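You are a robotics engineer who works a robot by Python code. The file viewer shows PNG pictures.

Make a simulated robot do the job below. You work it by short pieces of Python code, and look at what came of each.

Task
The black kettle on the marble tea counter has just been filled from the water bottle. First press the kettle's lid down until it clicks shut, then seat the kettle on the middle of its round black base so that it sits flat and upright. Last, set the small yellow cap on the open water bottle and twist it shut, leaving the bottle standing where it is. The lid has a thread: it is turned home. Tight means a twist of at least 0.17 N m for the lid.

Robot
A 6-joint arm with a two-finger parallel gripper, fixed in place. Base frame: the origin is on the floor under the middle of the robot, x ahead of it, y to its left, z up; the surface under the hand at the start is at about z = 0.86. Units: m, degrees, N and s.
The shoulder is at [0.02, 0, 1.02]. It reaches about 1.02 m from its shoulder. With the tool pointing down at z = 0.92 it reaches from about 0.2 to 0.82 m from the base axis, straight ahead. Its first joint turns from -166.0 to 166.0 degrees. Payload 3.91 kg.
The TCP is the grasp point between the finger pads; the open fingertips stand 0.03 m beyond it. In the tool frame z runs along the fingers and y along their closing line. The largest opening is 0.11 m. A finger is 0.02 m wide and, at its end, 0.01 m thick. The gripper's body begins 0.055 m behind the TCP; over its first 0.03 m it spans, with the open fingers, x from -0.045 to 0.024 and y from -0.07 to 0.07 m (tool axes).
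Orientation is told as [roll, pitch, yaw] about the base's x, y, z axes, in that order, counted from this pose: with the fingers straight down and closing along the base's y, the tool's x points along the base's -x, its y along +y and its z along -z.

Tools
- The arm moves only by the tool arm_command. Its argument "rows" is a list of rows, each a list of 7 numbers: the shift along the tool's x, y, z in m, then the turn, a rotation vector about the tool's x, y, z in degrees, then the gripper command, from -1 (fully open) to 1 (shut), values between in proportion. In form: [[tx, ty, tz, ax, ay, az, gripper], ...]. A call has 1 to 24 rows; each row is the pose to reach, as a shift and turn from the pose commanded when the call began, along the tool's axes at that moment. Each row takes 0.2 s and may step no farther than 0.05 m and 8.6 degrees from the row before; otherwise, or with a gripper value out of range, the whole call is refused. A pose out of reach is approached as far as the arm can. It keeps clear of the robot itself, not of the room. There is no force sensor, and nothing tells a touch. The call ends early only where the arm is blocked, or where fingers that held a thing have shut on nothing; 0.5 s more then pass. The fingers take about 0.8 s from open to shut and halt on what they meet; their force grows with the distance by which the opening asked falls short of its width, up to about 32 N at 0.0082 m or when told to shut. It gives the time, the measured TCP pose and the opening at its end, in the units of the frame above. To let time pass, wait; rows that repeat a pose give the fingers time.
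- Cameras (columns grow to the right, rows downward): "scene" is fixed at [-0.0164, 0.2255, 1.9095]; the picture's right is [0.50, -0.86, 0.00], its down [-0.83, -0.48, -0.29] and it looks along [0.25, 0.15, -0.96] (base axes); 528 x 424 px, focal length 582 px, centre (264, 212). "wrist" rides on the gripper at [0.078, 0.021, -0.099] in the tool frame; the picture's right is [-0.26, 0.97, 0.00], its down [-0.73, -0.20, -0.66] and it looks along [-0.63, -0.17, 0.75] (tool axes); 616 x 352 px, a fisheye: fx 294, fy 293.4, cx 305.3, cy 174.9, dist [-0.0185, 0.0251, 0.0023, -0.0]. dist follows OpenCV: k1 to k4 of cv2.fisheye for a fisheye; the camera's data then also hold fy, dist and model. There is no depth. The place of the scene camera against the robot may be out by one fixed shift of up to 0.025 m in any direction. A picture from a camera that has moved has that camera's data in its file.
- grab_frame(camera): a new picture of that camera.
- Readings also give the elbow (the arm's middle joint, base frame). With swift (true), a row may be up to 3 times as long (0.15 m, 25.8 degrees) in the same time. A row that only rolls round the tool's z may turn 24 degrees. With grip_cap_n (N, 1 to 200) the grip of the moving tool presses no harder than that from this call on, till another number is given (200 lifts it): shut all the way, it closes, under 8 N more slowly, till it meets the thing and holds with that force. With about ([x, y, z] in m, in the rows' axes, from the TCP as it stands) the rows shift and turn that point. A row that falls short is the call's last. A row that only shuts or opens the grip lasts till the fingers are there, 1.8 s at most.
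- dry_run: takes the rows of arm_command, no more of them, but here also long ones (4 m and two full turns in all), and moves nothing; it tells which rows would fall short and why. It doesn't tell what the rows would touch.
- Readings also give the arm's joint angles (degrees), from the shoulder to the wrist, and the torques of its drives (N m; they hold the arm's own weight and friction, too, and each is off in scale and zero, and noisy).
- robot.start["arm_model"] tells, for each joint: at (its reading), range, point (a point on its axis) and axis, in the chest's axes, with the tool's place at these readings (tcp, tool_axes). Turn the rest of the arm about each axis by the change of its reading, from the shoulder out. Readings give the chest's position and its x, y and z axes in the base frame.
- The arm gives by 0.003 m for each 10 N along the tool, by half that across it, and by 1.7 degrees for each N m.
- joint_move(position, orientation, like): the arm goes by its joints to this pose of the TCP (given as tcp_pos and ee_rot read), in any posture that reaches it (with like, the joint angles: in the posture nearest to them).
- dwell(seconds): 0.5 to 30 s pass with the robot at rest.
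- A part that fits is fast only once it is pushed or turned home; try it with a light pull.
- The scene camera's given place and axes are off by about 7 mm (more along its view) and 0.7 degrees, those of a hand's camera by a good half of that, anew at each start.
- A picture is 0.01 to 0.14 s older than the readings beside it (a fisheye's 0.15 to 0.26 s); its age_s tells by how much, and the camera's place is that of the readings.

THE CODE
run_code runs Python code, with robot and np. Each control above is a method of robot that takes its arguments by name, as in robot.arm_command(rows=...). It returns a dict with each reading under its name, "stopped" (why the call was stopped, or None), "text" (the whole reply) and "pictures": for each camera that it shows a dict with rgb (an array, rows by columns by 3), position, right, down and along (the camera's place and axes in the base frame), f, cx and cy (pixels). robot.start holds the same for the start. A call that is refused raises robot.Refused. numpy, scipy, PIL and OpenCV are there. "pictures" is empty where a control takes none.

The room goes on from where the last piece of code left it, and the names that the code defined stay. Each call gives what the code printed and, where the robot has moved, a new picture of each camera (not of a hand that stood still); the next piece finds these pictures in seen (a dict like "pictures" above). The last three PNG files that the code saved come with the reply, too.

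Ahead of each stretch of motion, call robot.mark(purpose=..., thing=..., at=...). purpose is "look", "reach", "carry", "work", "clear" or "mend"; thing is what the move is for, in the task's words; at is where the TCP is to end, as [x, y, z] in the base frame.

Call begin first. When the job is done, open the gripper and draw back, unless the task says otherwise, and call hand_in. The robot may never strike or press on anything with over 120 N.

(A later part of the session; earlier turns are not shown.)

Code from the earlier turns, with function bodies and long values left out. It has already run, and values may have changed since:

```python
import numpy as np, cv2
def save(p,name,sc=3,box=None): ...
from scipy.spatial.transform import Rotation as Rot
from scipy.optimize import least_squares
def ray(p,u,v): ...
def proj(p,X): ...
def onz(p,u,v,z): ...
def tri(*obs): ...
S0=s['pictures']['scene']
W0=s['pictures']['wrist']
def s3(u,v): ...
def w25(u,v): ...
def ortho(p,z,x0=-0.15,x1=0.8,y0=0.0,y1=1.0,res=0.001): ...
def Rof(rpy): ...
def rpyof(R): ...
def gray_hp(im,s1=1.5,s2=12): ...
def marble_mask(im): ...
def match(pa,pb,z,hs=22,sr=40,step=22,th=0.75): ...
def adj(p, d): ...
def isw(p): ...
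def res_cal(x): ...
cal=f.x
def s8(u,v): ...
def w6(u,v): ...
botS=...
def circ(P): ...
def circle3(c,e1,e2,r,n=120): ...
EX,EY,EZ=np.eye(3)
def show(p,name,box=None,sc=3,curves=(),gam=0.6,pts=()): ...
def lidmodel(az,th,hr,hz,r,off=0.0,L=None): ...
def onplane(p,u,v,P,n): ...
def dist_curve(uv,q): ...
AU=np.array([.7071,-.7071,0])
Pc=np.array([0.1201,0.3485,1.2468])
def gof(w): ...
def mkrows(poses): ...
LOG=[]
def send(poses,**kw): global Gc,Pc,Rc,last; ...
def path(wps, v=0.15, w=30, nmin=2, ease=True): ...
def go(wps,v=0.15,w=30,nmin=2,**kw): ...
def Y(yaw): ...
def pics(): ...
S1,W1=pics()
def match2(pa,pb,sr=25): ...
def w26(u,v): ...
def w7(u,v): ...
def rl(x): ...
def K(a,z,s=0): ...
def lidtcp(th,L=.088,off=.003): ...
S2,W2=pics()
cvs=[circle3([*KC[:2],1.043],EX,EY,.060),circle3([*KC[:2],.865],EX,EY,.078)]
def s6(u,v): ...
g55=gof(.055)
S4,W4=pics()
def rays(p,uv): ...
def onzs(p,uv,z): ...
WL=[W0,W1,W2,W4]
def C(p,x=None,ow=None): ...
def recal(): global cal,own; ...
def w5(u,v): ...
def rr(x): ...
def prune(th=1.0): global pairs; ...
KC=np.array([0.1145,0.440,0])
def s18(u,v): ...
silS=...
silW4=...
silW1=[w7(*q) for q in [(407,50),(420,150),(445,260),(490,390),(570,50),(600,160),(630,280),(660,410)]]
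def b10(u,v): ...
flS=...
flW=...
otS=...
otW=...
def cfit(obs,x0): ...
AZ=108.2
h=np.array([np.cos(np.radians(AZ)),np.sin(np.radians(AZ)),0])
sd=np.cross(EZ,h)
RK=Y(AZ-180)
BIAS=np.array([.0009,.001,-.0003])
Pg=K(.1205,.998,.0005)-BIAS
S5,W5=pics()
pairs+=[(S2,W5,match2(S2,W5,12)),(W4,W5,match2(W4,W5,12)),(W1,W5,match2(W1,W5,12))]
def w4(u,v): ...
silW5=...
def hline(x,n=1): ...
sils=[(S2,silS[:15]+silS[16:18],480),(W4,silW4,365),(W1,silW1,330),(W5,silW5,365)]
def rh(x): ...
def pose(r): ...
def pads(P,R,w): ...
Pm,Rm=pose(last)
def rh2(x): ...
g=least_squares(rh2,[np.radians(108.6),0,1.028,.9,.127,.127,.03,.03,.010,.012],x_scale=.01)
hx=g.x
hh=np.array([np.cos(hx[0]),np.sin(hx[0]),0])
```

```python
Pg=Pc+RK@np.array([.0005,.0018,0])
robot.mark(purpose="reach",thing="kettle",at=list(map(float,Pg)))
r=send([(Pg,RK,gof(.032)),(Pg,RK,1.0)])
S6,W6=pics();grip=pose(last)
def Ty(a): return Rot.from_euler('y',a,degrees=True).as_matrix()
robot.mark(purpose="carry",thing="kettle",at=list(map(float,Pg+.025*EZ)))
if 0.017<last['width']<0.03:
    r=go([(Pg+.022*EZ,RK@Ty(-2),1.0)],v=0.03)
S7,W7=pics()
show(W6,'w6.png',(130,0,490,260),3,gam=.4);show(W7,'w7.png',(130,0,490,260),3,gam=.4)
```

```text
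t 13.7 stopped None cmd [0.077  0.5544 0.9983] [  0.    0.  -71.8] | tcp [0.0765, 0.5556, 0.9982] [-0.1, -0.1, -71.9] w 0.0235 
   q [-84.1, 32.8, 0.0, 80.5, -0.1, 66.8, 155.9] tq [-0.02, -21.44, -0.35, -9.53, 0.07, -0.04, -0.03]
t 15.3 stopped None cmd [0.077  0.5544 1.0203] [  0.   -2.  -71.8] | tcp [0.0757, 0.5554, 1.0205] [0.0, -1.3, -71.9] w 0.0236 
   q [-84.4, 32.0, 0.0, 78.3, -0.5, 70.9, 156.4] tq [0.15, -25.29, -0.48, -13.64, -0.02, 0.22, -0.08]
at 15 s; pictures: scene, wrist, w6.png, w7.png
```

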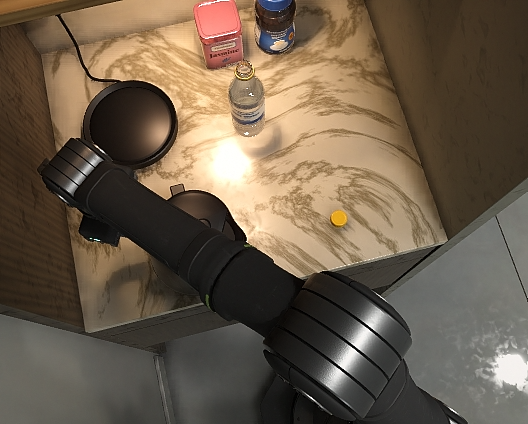

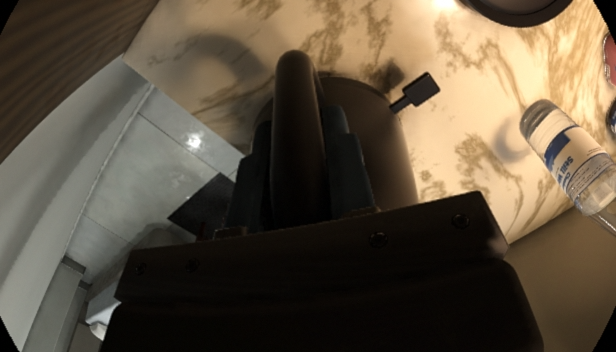

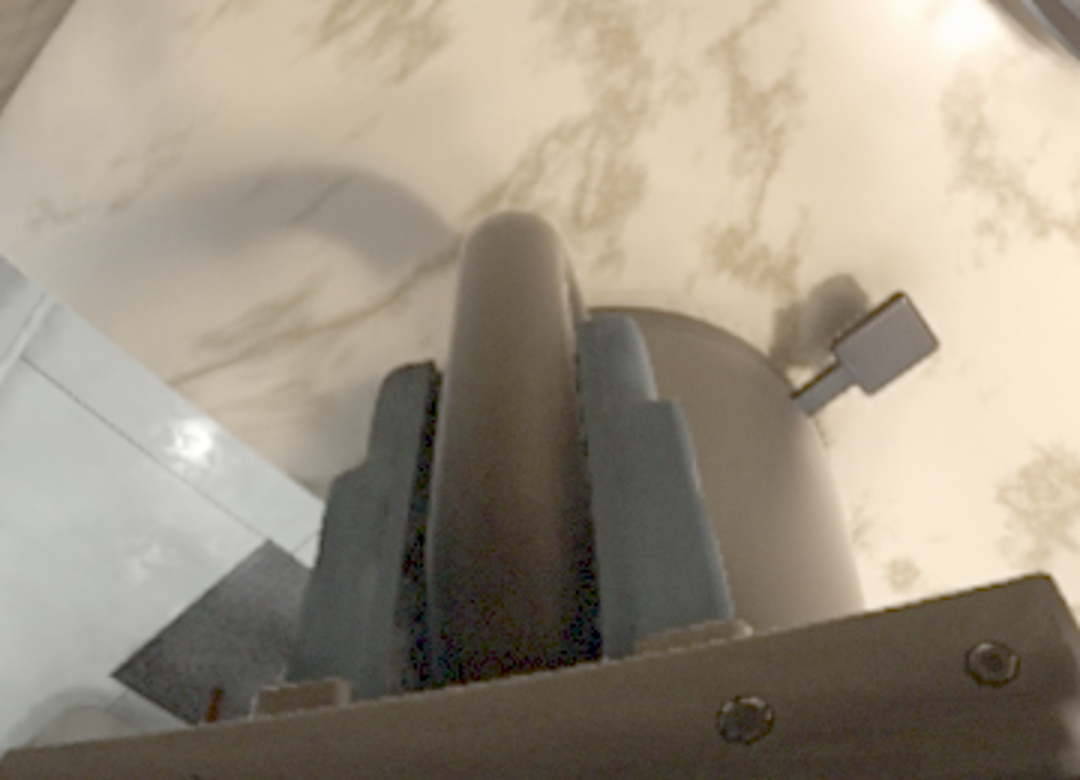

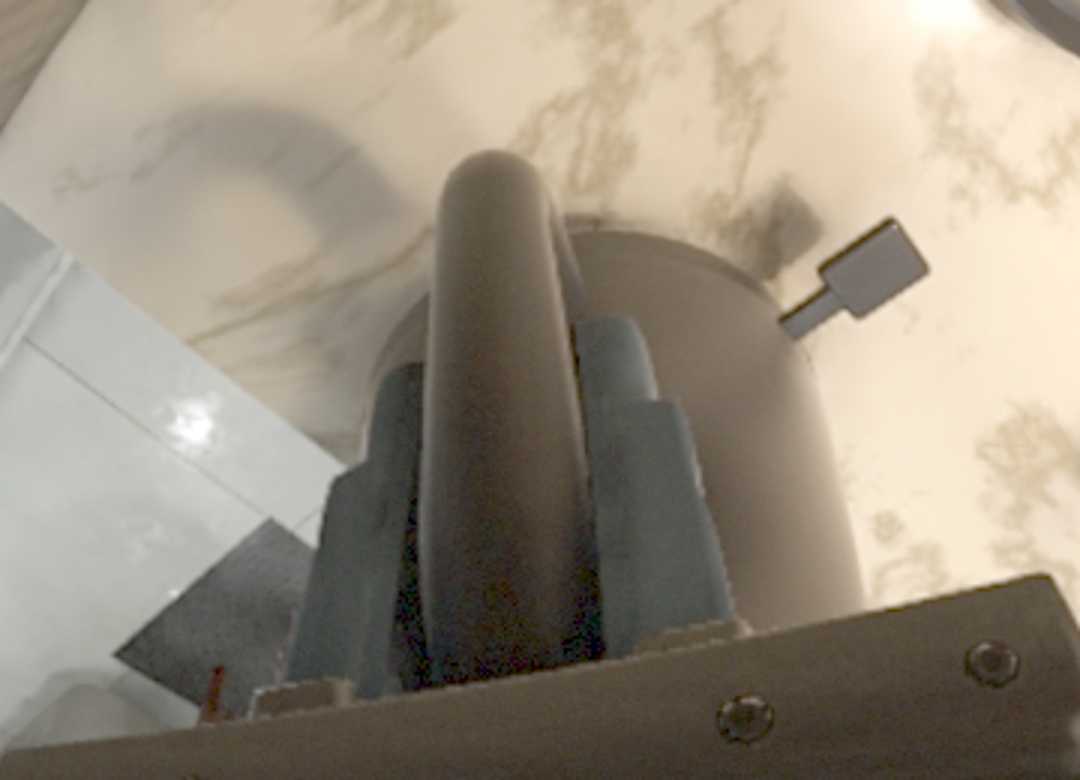

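```python
def w3(u,v): return (130+(u+.5)/3-.5,(v+.5)/3-.5)
sw=[]
for a1,a4,a5,a6 in [((1042,62),(1203,326),(1211,382),(903,291)),((1110,140),(1258,396),(1261,453),(939,345)),((1025,215),(1170,462),(1170,522),(871,396)),((950,140),(1114,398),(1117,456),(831,345))]:
    X,e_=tri((C(W1),*w7(*a1)),(C(W4),*w5(*a4)),(C(W5),*w4(*a5)),(C(W6),*w3(*a6)));print(X,e_);sw.append(X)
show(C(S6),'s6.png',(130,170,270,290),8,cvs,gam=.5);show(C(S7),'s7.png',(130,170,270,290),8,cvs,gam=.5)
for k in range(3):
    q=robot.grab_frame(camera='wrist');print({a:b for a,b in q.items() if a not in('pictures','text')})
```

```text
[0.1907 0.5398 0.8766] [0.0005, 0.0002, 0.0005, 0.001]
[0.2075 0.5244 0.8786] [0.0003, 0.0004, 0.0008, 0.0013]
[0.1895 0.5043 0.8794] [0.0016, 0.0008, 0.0002, 0.0016]
[0.1719 0.5197 0.8783] [0.0009, 0.0002, 0.0004, 0.0011]
{'stopped': None, 'taken': ''}
{'stopped': None, 'taken': ''}
{'stopped': None, 'taken': ''}
at 15 s; pictures: s6.png, s7.png
```

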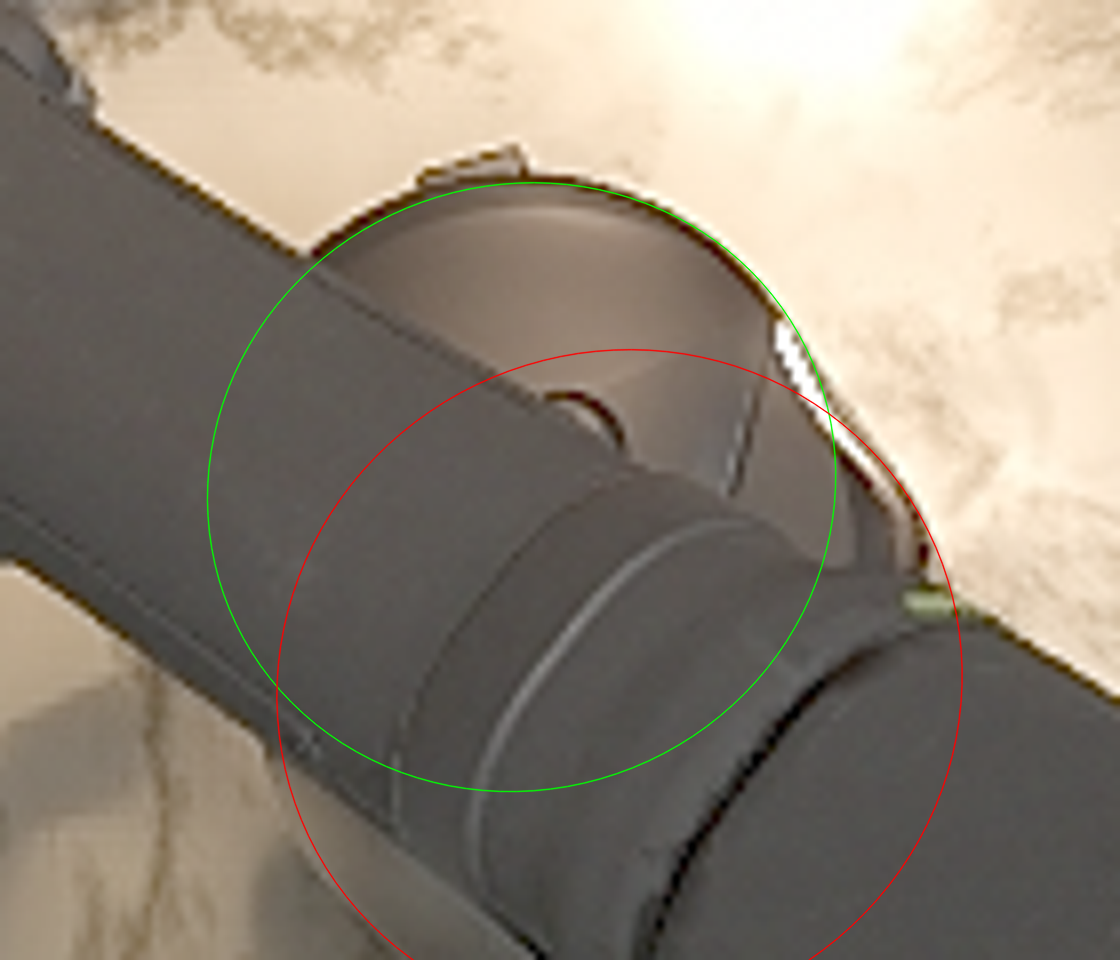

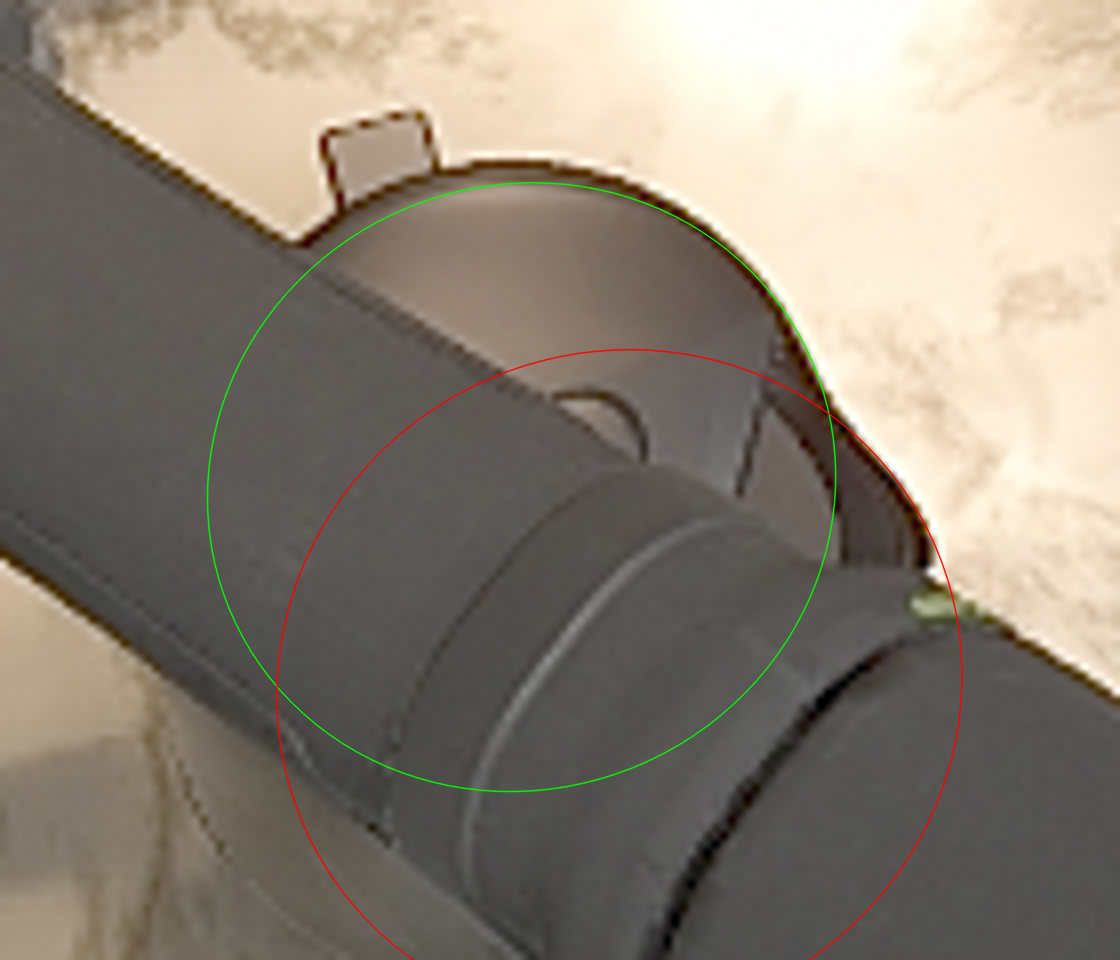

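```python
ZC=cal[12]
KF=np.c_[h,sd,EZ];K0=KC+ZC*EZ
swk=(np.array(sw)-K0)@KF
def kworld(x,P):
    return K0+(Rot.from_rotvec(x[3:6]).apply(P)+x[:3])@KF.T
rimk=circle3([0,0,1.0478-ZC],EX,EY,.0597,240);botk=circle3([0,0,.004],EX,EY,.0783,240)
def kfit(ptobs,cvobs,x0=np.zeros(6)):
    def rs(x):
        r=[]
        for P,X,uv in ptobs: r+=list(proj(C(P),kworld(x,X))[0]-uv)
        for P,cv,L in cvobs:
            uv=proj(C(P),kworld(x,cv));r+=[dist_curve(uv,np.array(q)) for q in L]
        return np.array(r)
    g=least_squares(rs,x0,x_scale=.01);print('shift',g.x[:3],'rot',np.degrees(g.x[3:]),'rms',g.fun.std().round(2),'lowest',(kworld(g.x,botk-[0,0,.004])[:,2].min()-ZC).round(4));return g.x
def t8(u,v): return (130+(u+.5)/8-.5,170+(v+.5)/8-.5)
x6=kfit([(W6,swk[i],w3(*q)) for i,q in enumerate([(903,291),(939,345),(871,396),(831,345)])]+[(S6,swk[0],t8(415,172)),(S6,swk[1],t8(520,143))],
 [(W6,botk,[w3(*q) for q in [(600,307),(680,314),(740,338),(780,370)]]),(S6,rimk,[t8(*q) for q in [(320,245),(400,198),(560,175),(660,200),(750,272)]]),(S0,botk,botS)])
x7=kfit([(W7,swk[i],w3(*q)) for i,q in enumerate([(893,216),(930,270),(860,320),(818,267)])]+[(S7,swk[0],t8(319,132)),(S7,swk[1],t8(427,107))],
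 [(W7,botk,[w3(*q) for q in [(590,229),(660,235),(720,258),(765,290),(420,303),(385,348)]]),(S7,rimk,[t8(*q) for q in [(310,235),(400,182),(520,158),(650,190),(750,265)]]),(S7,botk,[t8(*q) for q in [(175,760),(220,850),(300,925)]])])
P7,R7=pose(last)
for a,z in [(.1235,1.02),(.124,1.0),(.125,.98),(.125,.968)]:
    p_=np.array([a,0,z-ZC]);print(z,grip[1].T@(kworld(x6,p_)-grip[0]),R7.T@(kworld(x7,p_)-P7))
for l in LOG: print(l[3]['joint angles'],l[3]['joint torques'],np.array(l[3]['tcp_pos'])-l[0])
```

```text
shift [-0.001   0.0006  0.002 ] rot [0.2729 0.4619 0.4858] rms 0.41 lowest 0.0013
shift [0.0224 0.0012 0.0106] rot [ 0.4013 -6.9907  0.5368] rms 0.5 lowest 0.001
1.02 [ 0.0021 -0.0009 -0.0228] [ 0.0027 -0.0003 -0.024 ]
1.0 [ 0.0024 -0.0009 -0.0028] [ 0.0061 -0.0004 -0.0042]
0.98 [ 0.0033 -0.001   0.0172] [ 0.01   -0.0006  0.0154]
0.968 [ 0.0032 -0.001   0.0292] [ 0.0117 -0.0007  0.0273]
[-82.0, 21.2, 0.0, 63.0, 0.0, 96.0, 154.2] [-0.37, -17.79, -0.49, -10.8, -0.01, -0.09, -0.03] [0.0009 0.0007 0.0003]
[-76.8, 12.6, 0.0, 92.9, 0.4, 74.5, 148.0] [0.63, -8.54, -0.56, -4.4, -0.44, 0.25, -0.09] [0.0008 0.0012 0.0051]
[-76.7, 12.6, 0.0, 92.9, 0.7, 74.3, 147.8] [0.14, -2.99, -0.34, 0.09, -0.25, -0.18, -0.11] [0.0009 0.0011 0.0098]
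[-84.4, 28.8, 0.0, 71.8, -0.1, 79.6, 155.7] [0.24, -21.2, -0.47, -10.33, 0.13, -0.12, -0.05] [ 0.001   0.0013 -0.0007]
[-84.3, 32.7, 0.0, 80.7, -0.1, 66.7, 156.1] [0.21, -21.79, -0.38, -9.46, 0.08, -0.11, -0.06] [-0.001   0.0005 -0.0004]
[-84.1, 32.8, 0.0, 80.5, -0.1, 66.8, 155.9] [-0.02, -21.44, -0.35, -9.53, 0.07, -0.04, -0.03] [-0.0005  0.0012 -0.0001]
[-84.4, 32.0, 0.0, 78.3, -0.5, 70.9, 156.4] [0.15, -25.29, -0.48, -13.64, -0.02, 0.22, -0.08] [-0.0013  0.001   0.0002]
at 15 s; pictures: none, as the robot has not moved
```

```python
Pd=Pg+0.021*h+0.0005*EZ
robot.mark(purpose="mend",thing="kettle",at=list(map(float,Pd)))
ps=path([(Pd,RK@Ty(-1),1.0)],v=0.035)
r=send(ps+[(Pd,RK@Ty(-1),gof(.036))])
S8,W8=pics()
show(W8,'w8.png',(130,0,490,260),3,gam=.4);show(C(S8),'s8.png',(130,170,270,290),8,gam=.5)
cone=[circle3([*KC[:2],z],EX,EY,np.interp(z,[.865,1.0478],[.0783,.0597])) for z in (.88,.92,.95,.975,1.0,1.025,1.0478)]
show(C(W4),'w4.png',(230,40,420,240),5,cone,gam=.4)
```

```text
t 17.4 stopped None cmd [0.0705 0.5743 0.9988] [  0.   -1.  -71.8] | tcp [0.0698, 0.574, 0.9989] [0.0, -1.0, -71.9] w 0.0359 
   q [-85.1, 35.5, 0.0, 76.2, -0.4, 69.2, 157.1] tq [0.05, -23.09, -0.27, -9.51, 0.14, -0.1, -0.09]
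at 17 s; pictures: scene, wrist, w8.png, s8.png, w4.png
```

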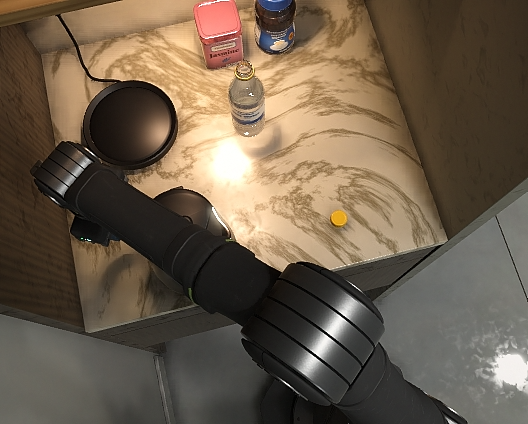

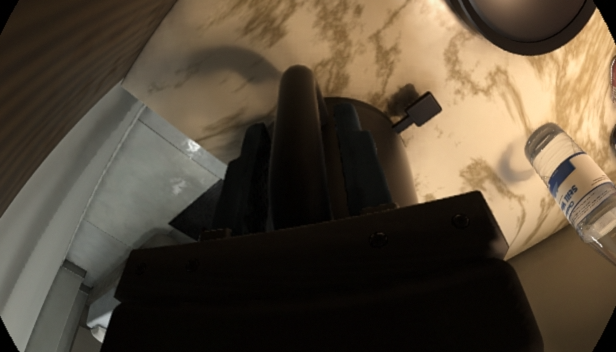

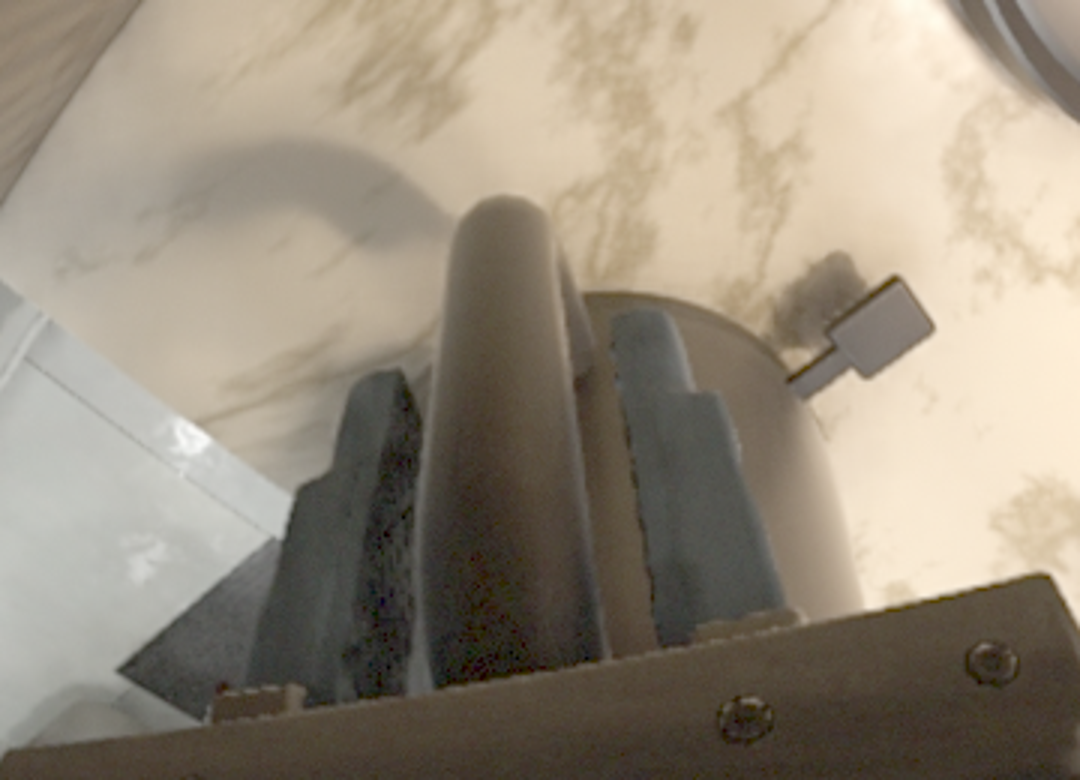

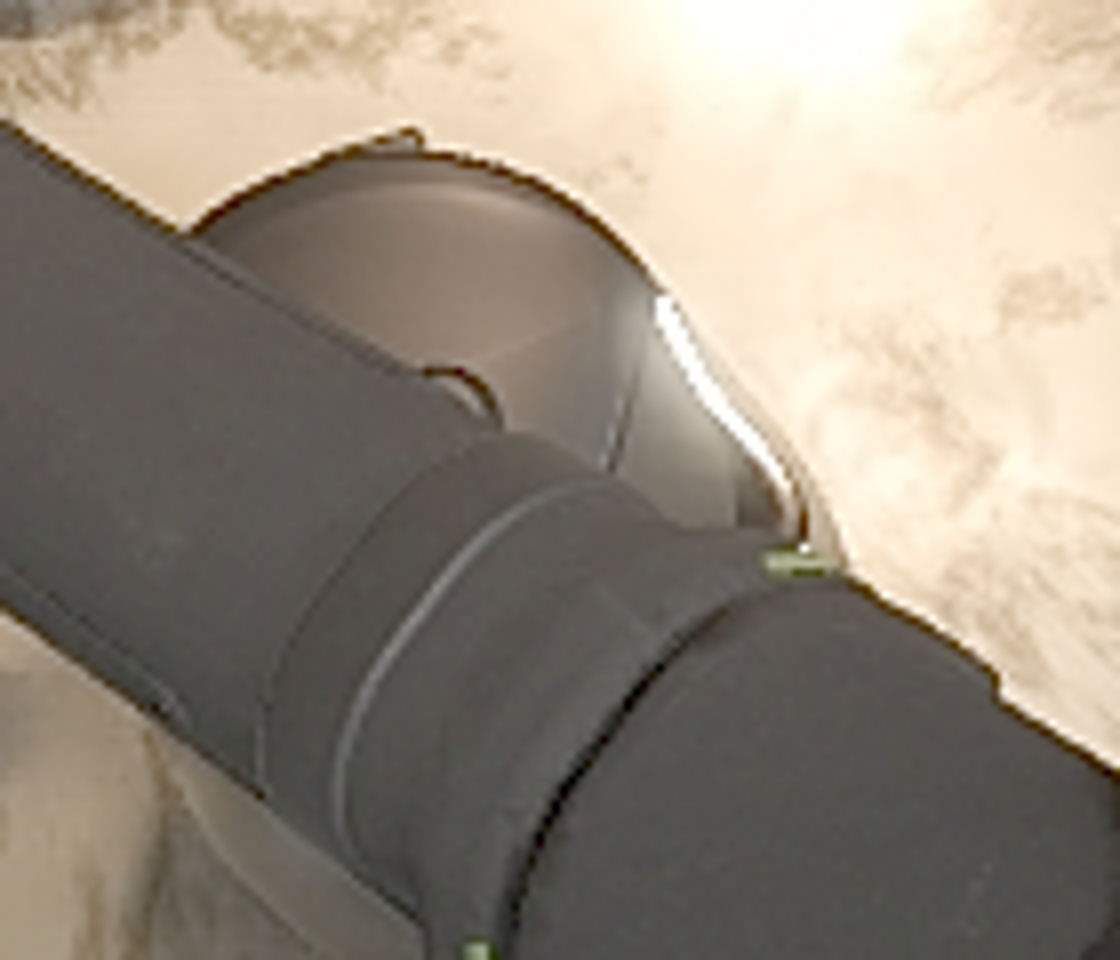

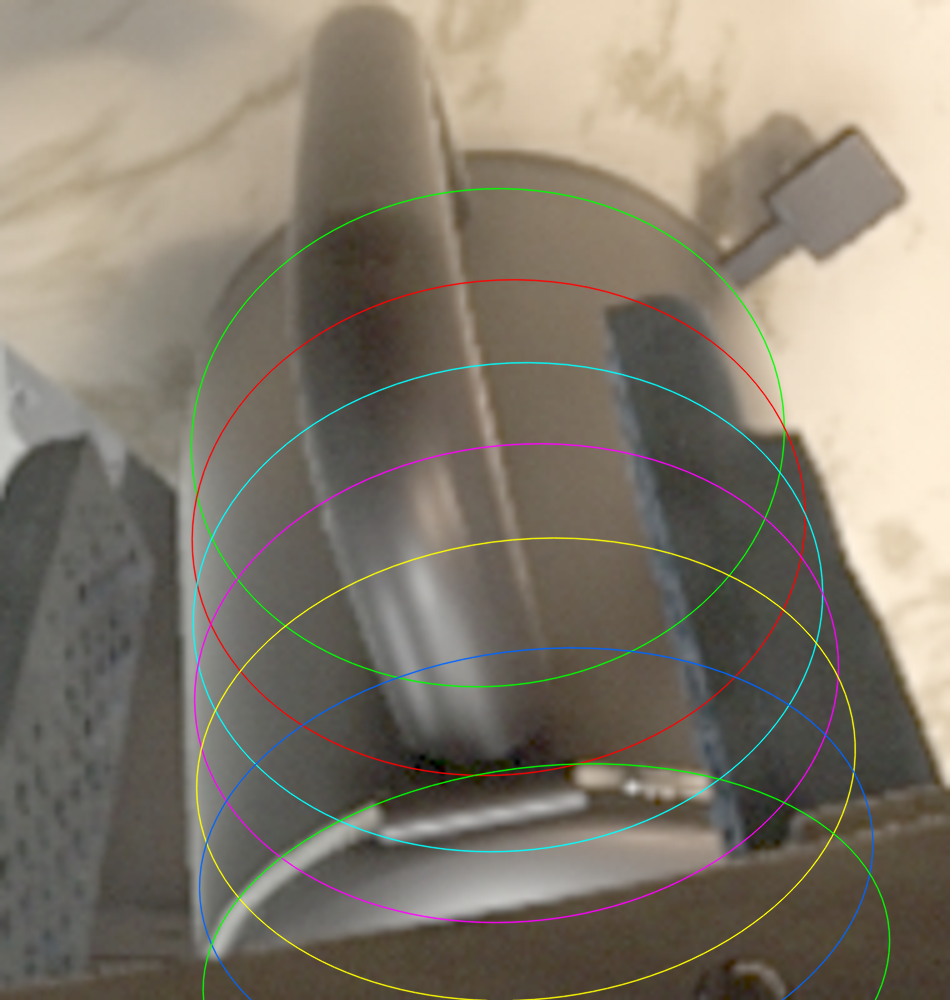

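```python
x8=kfit([(W8,swk[i],w3(*q)) for i,q in enumerate([(899,275),(936,328),(867,380),(826,328)])]+[(S8,swk[1],t8(417,125))],
 [(W8,botk,[w3(*q) for q in [(600,291),(670,296),(730,320),(775,352)]]),(S8,rimk,[t8(*q) for q in [(200,222),(290,170),(450,152),(550,182),(630,245)]]),(S8,botk,[t8(*q) for q in [(180,780),(230,870),(310,945),(835,540)]])])
KC2=kworld(x8,np.array([0,0,.12]))*[1,1,0];print(KC2)
AZ2=AZ-0.3+np.degrees(x8[5]);h2=np.array([np.cos(np.radians(AZ2)),np.sin(np.radians(AZ2)),0]);RK2=Y(AZ2-180)
Pg2=KC2+.0852*h2+1.005*EZ+np.array([.0005,-.0005,0]);Rg2=RK2@Ty(-8)
print(AZ2,Pg2,RK.T@(Pg2-Pc))
if abs((RK.T@(Pg2-Pc))[1])<0.003 and np.abs(np.degrees(x8[3:5])).max()<1.5:
    robot.mark(purpose="mend",thing="kettle",at=list(map(float,Pg2)))
    ps=path([((Pc+Pg2)/2+.003*EZ,RK2@Ty(-5),gof(.036)),(Pg2,Rg2,gof(.036))],v=.04)
    r=send(ps+[(Pg2,Rg2,1.0)])
    S9,W9=pics();grip=pose(last)
    show(W9,'w9.png',(130,0,490,260),3,gam=.4);show(C(S9),'s9.png',(130,170,270,290),8,[kworld(x8,rimk),kworld(x8,botk)],gam=.5)
```

```text
shift [0.0246 0.0011 0.0008] rot [ 0.5464 -0.1172 -0.0352] rms 0.31 lowest 0.0001
[0.107  0.4632 0.    ]
107.86479003258755 [0.0813 0.5438 1.005 ] [-0.0324  0.0008 -0.0062]
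t 19.8 stopped None cmd [0.0813 0.5438 1.005 ] [ -0.   -8.  -72.1] | tcp [0.0809, 0.5446, 1.0052] [0.2, -7.8, -72.4] w 0.024 
   q [-84.8, 34.4, 0.0, 77.3, -3.4, 75.4, 158.2] tq [0.46, -21.96, -0.52, -9.74, -0.09, 0.5, -0.13]
at 20 s; pictures: scene, wrist, w9.png, s9.png
```

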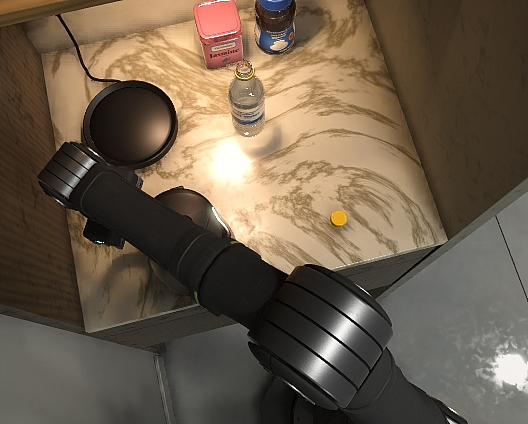

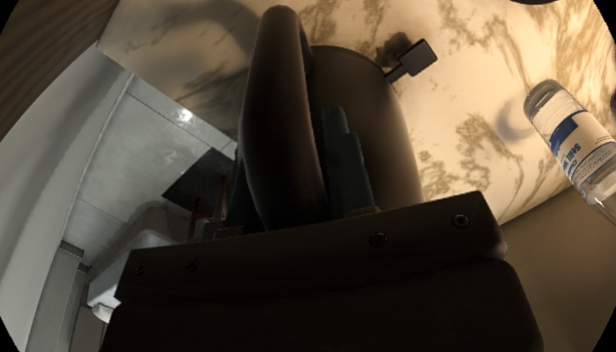

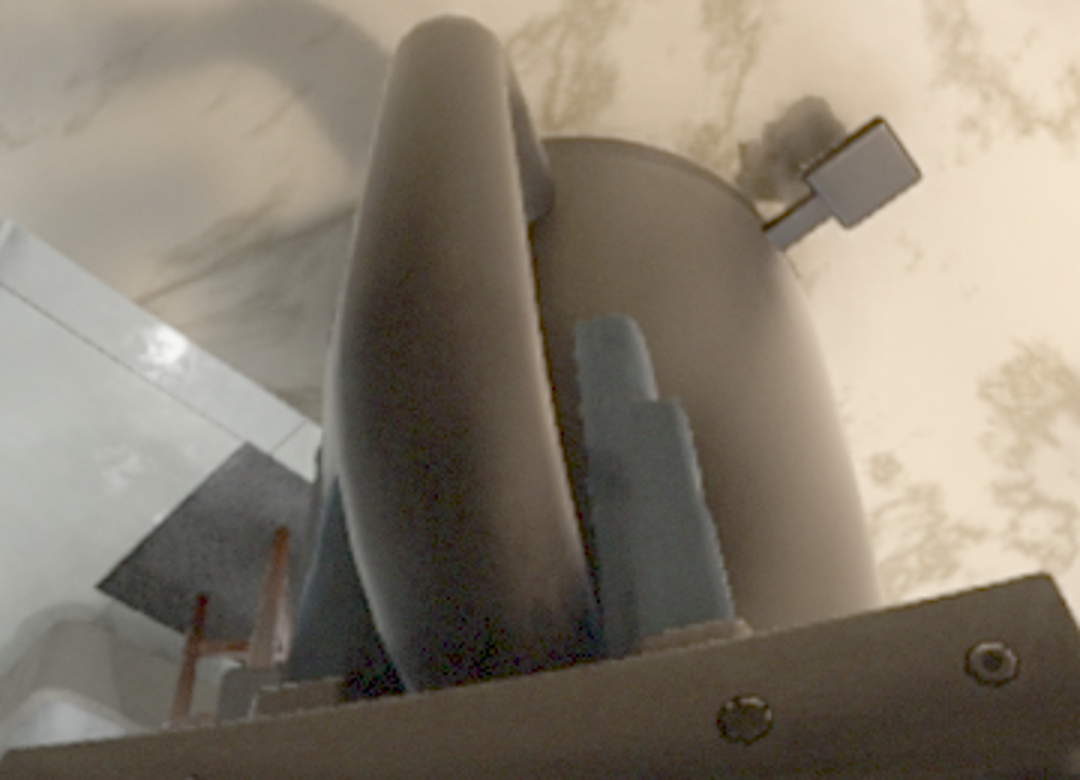

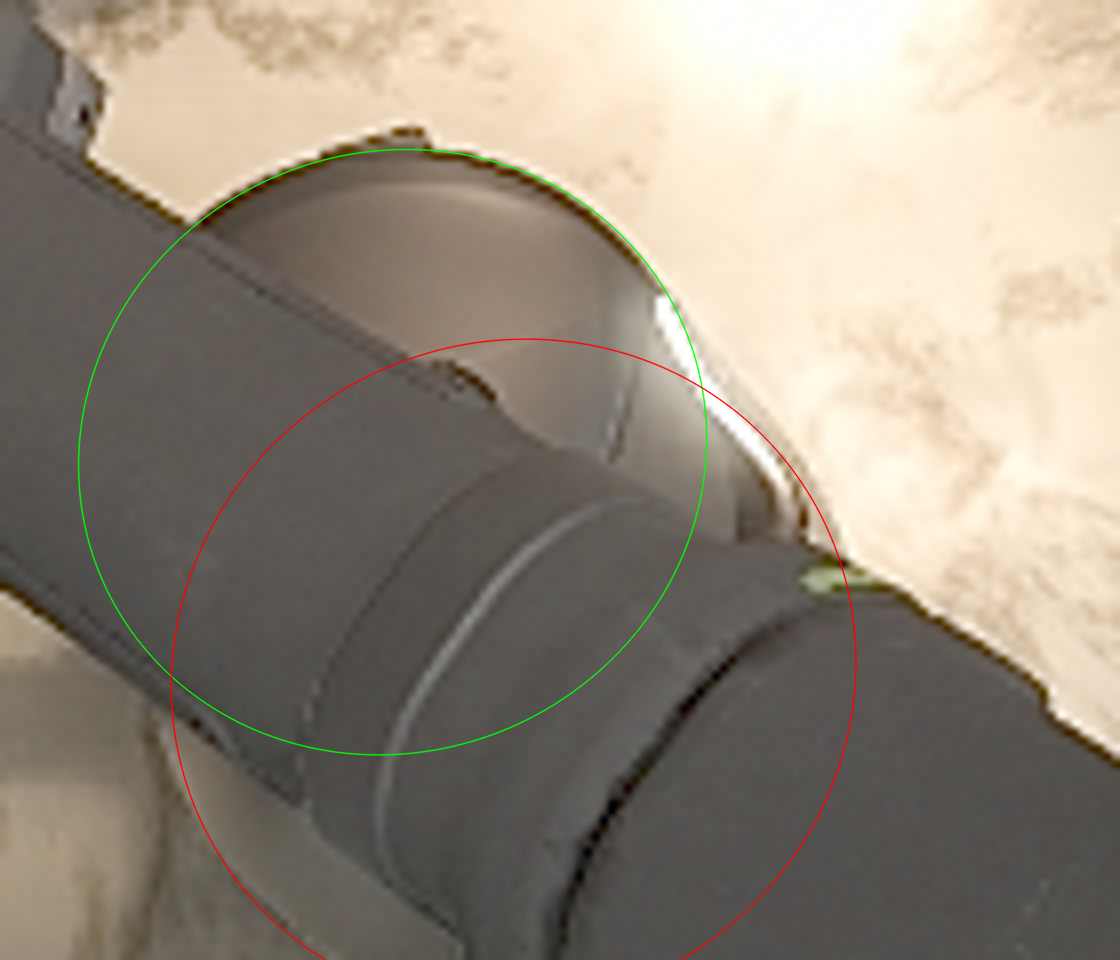

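```python
Pl=Pg2+.028*EZ+.004*AU
robot.mark(purpose="carry",thing="kettle",at=list(map(float,Pl)))
r=go([(Pl,RK2@Ty(-9.5),1.0)],v=0.035)
S10,W10=pics()
show(W10,'w10.png',(130,0,490,260),3,gam=.4);show(C(S10),'s10.png',(130,170,270,290),8,[kworld(x8,rimk)+Pl-Pg2,kworld(x8,botk)+Pl-Pg2],gam=.5)
```

```text
t 21.6 stopped None cmd [0.0842 0.5409 1.033 ] [ -0.   -9.5 -72.1] | tcp [0.0837, 0.5416, 1.0323] [0.1, -8.9, -72.3] w 0.024 
   q [-84.7, 33.1, 0.0, 75.1, -3.6, 80.0, 157.9] tq [0.39, -28.74, -0.41, -14.17, -0.45, 1.52, -0.07]
at 22 s; pictures: scene, wrist, w10.png, s10.png
```

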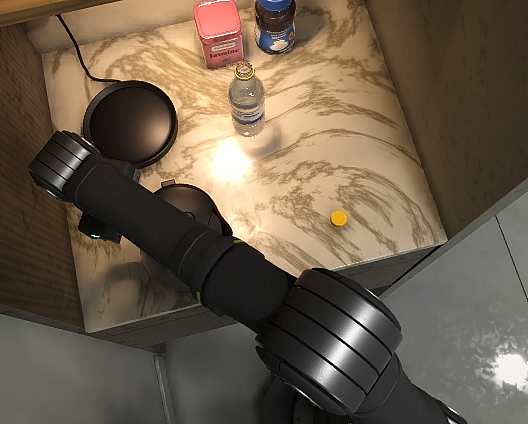

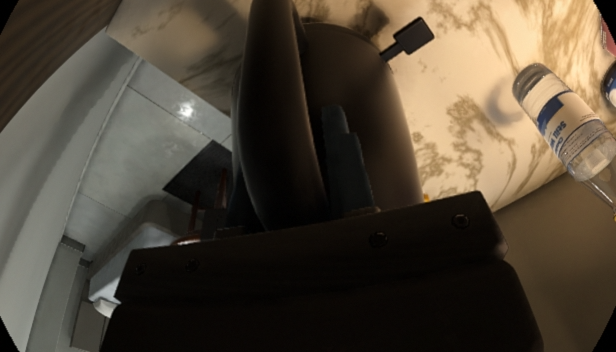

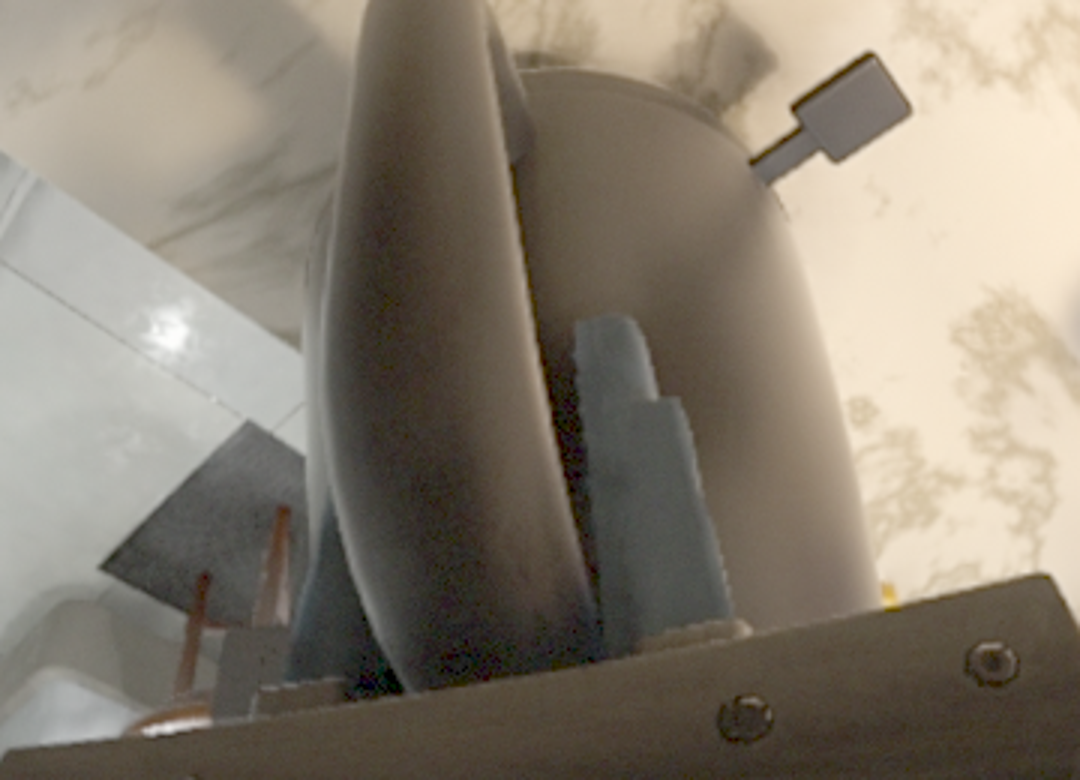

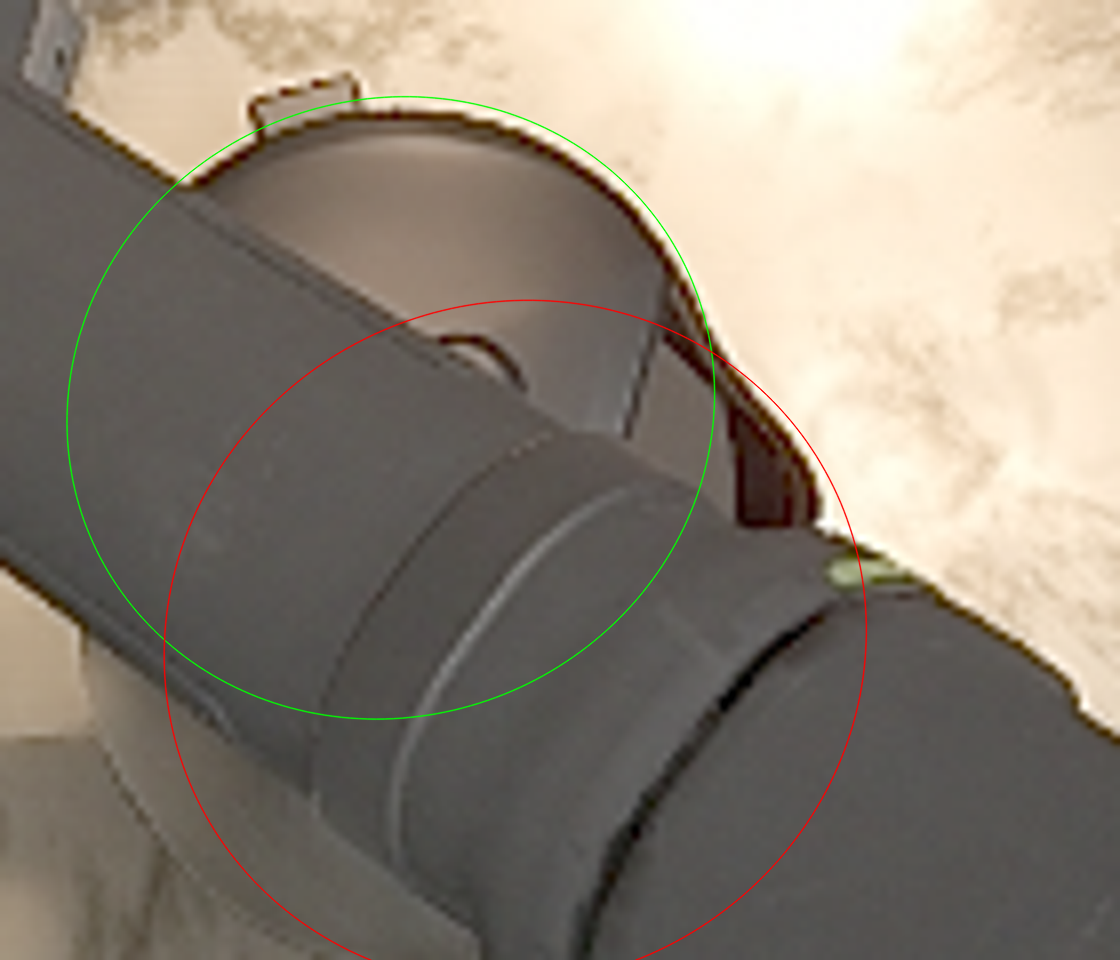

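```python
x9=kfit([(W9,swk[i],w3(*q)) for i,q in enumerate([(882,115),(923,176),(848,229),(803,175)])]+[(S9,swk[1],t8(422,125))],
 [(W9,botk,[w3(*q) for q in [(560,137),(640,143),(700,168),(750,205)]]),(S9,rimk,[t8(*q) for q in [(200,222),(290,170),(450,152),(550,182),(630,245)]]),(S9,botk,[t8(*q) for q in [(180,780),(230,870),(310,945),(835,540)]])],x8)
x10=kfit([(W10,swk[i],w3(*q)) for i,q in enumerate([(872,51),(914,112),(837,164),(789,107)])]+[(S10,swk[0],t8(248,100)),(S10,swk[1],t8(355,72))],
 [(W10,botk,[w3(*q) for q in [(540,68),(620,75),(680,96),(730,130)]]),(S10,rimk,[t8(*q) for q in [(200,178),(290,130),(400,110),(520,130),(630,200)]]),(S10,botk,[t8(*q) for q in [(84,680),(115,780),(180,870),(270,935)]])],x8)
P10,R10=pose(last)
for a,z in [(.088,1.035),(.0696,.977)]:
    p_=np.array([a,0,z-ZC]);print(z,grip[1].T@(kworld(x9,p_)-grip[0]),R10.T@(kworld(x10,p_)-P10))
Wb=robot.grab_frame(camera='wrist')['pictures']['wrist']
print(cv2.phaseCorrelate(*[cv2.cvtColor(p['rgb'][5:75,375:445],cv2.COLOR_RGB2GRAY).astype(np.float32) for p in (W10,Wb)]))
print(last['pictures'].keys())
```

```text
shift [0.0238 0.0018 0.0026] rot [ 0.632   0.0133 -0.1349] rms 0.4 lowest 0.0017
shift [0.0402 0.     0.0215] rot [ 0.7478 -6.0087 -0.5182] rms 0.41 lowest 0.0132
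1.035 [-0.0024 -0.0003 -0.0323] [-0.0022  0.0006 -0.0324]
0.977 [-0.0128 -0.001   0.0277] [-0.0051 -0.0003  0.0284]
((0.02135527636442447, 0.021950644597559688), 0.9836105645438771)
dict_keys([])
at 22 s; pictures: none, as the robot has not moved
```

```python
BC=np.array([.258,.708,0])
def basecv(c,zf=.867,rf=.079,zt=.877,rt=.090,rb=.091): return [circle3([*c[:2],zf],EX,EY,rf),circle3([*c[:2],zt],EX,EY,rt),circle3([*c[:2],ZC],EX,EY,rb)]
show(C(W8),'a.png',(435,0,605,70),9,basecv(BC),gam=.5)
show(C(W0),'b.png',(450,0,560,110),9,basecv(BC),gam=.5)
show(C(S0),'c.png',(72,70,192,185),9,basecv(BC),gam=.5)
```

```text
at 22 s; pictures: a.png, b.png, c.png
```

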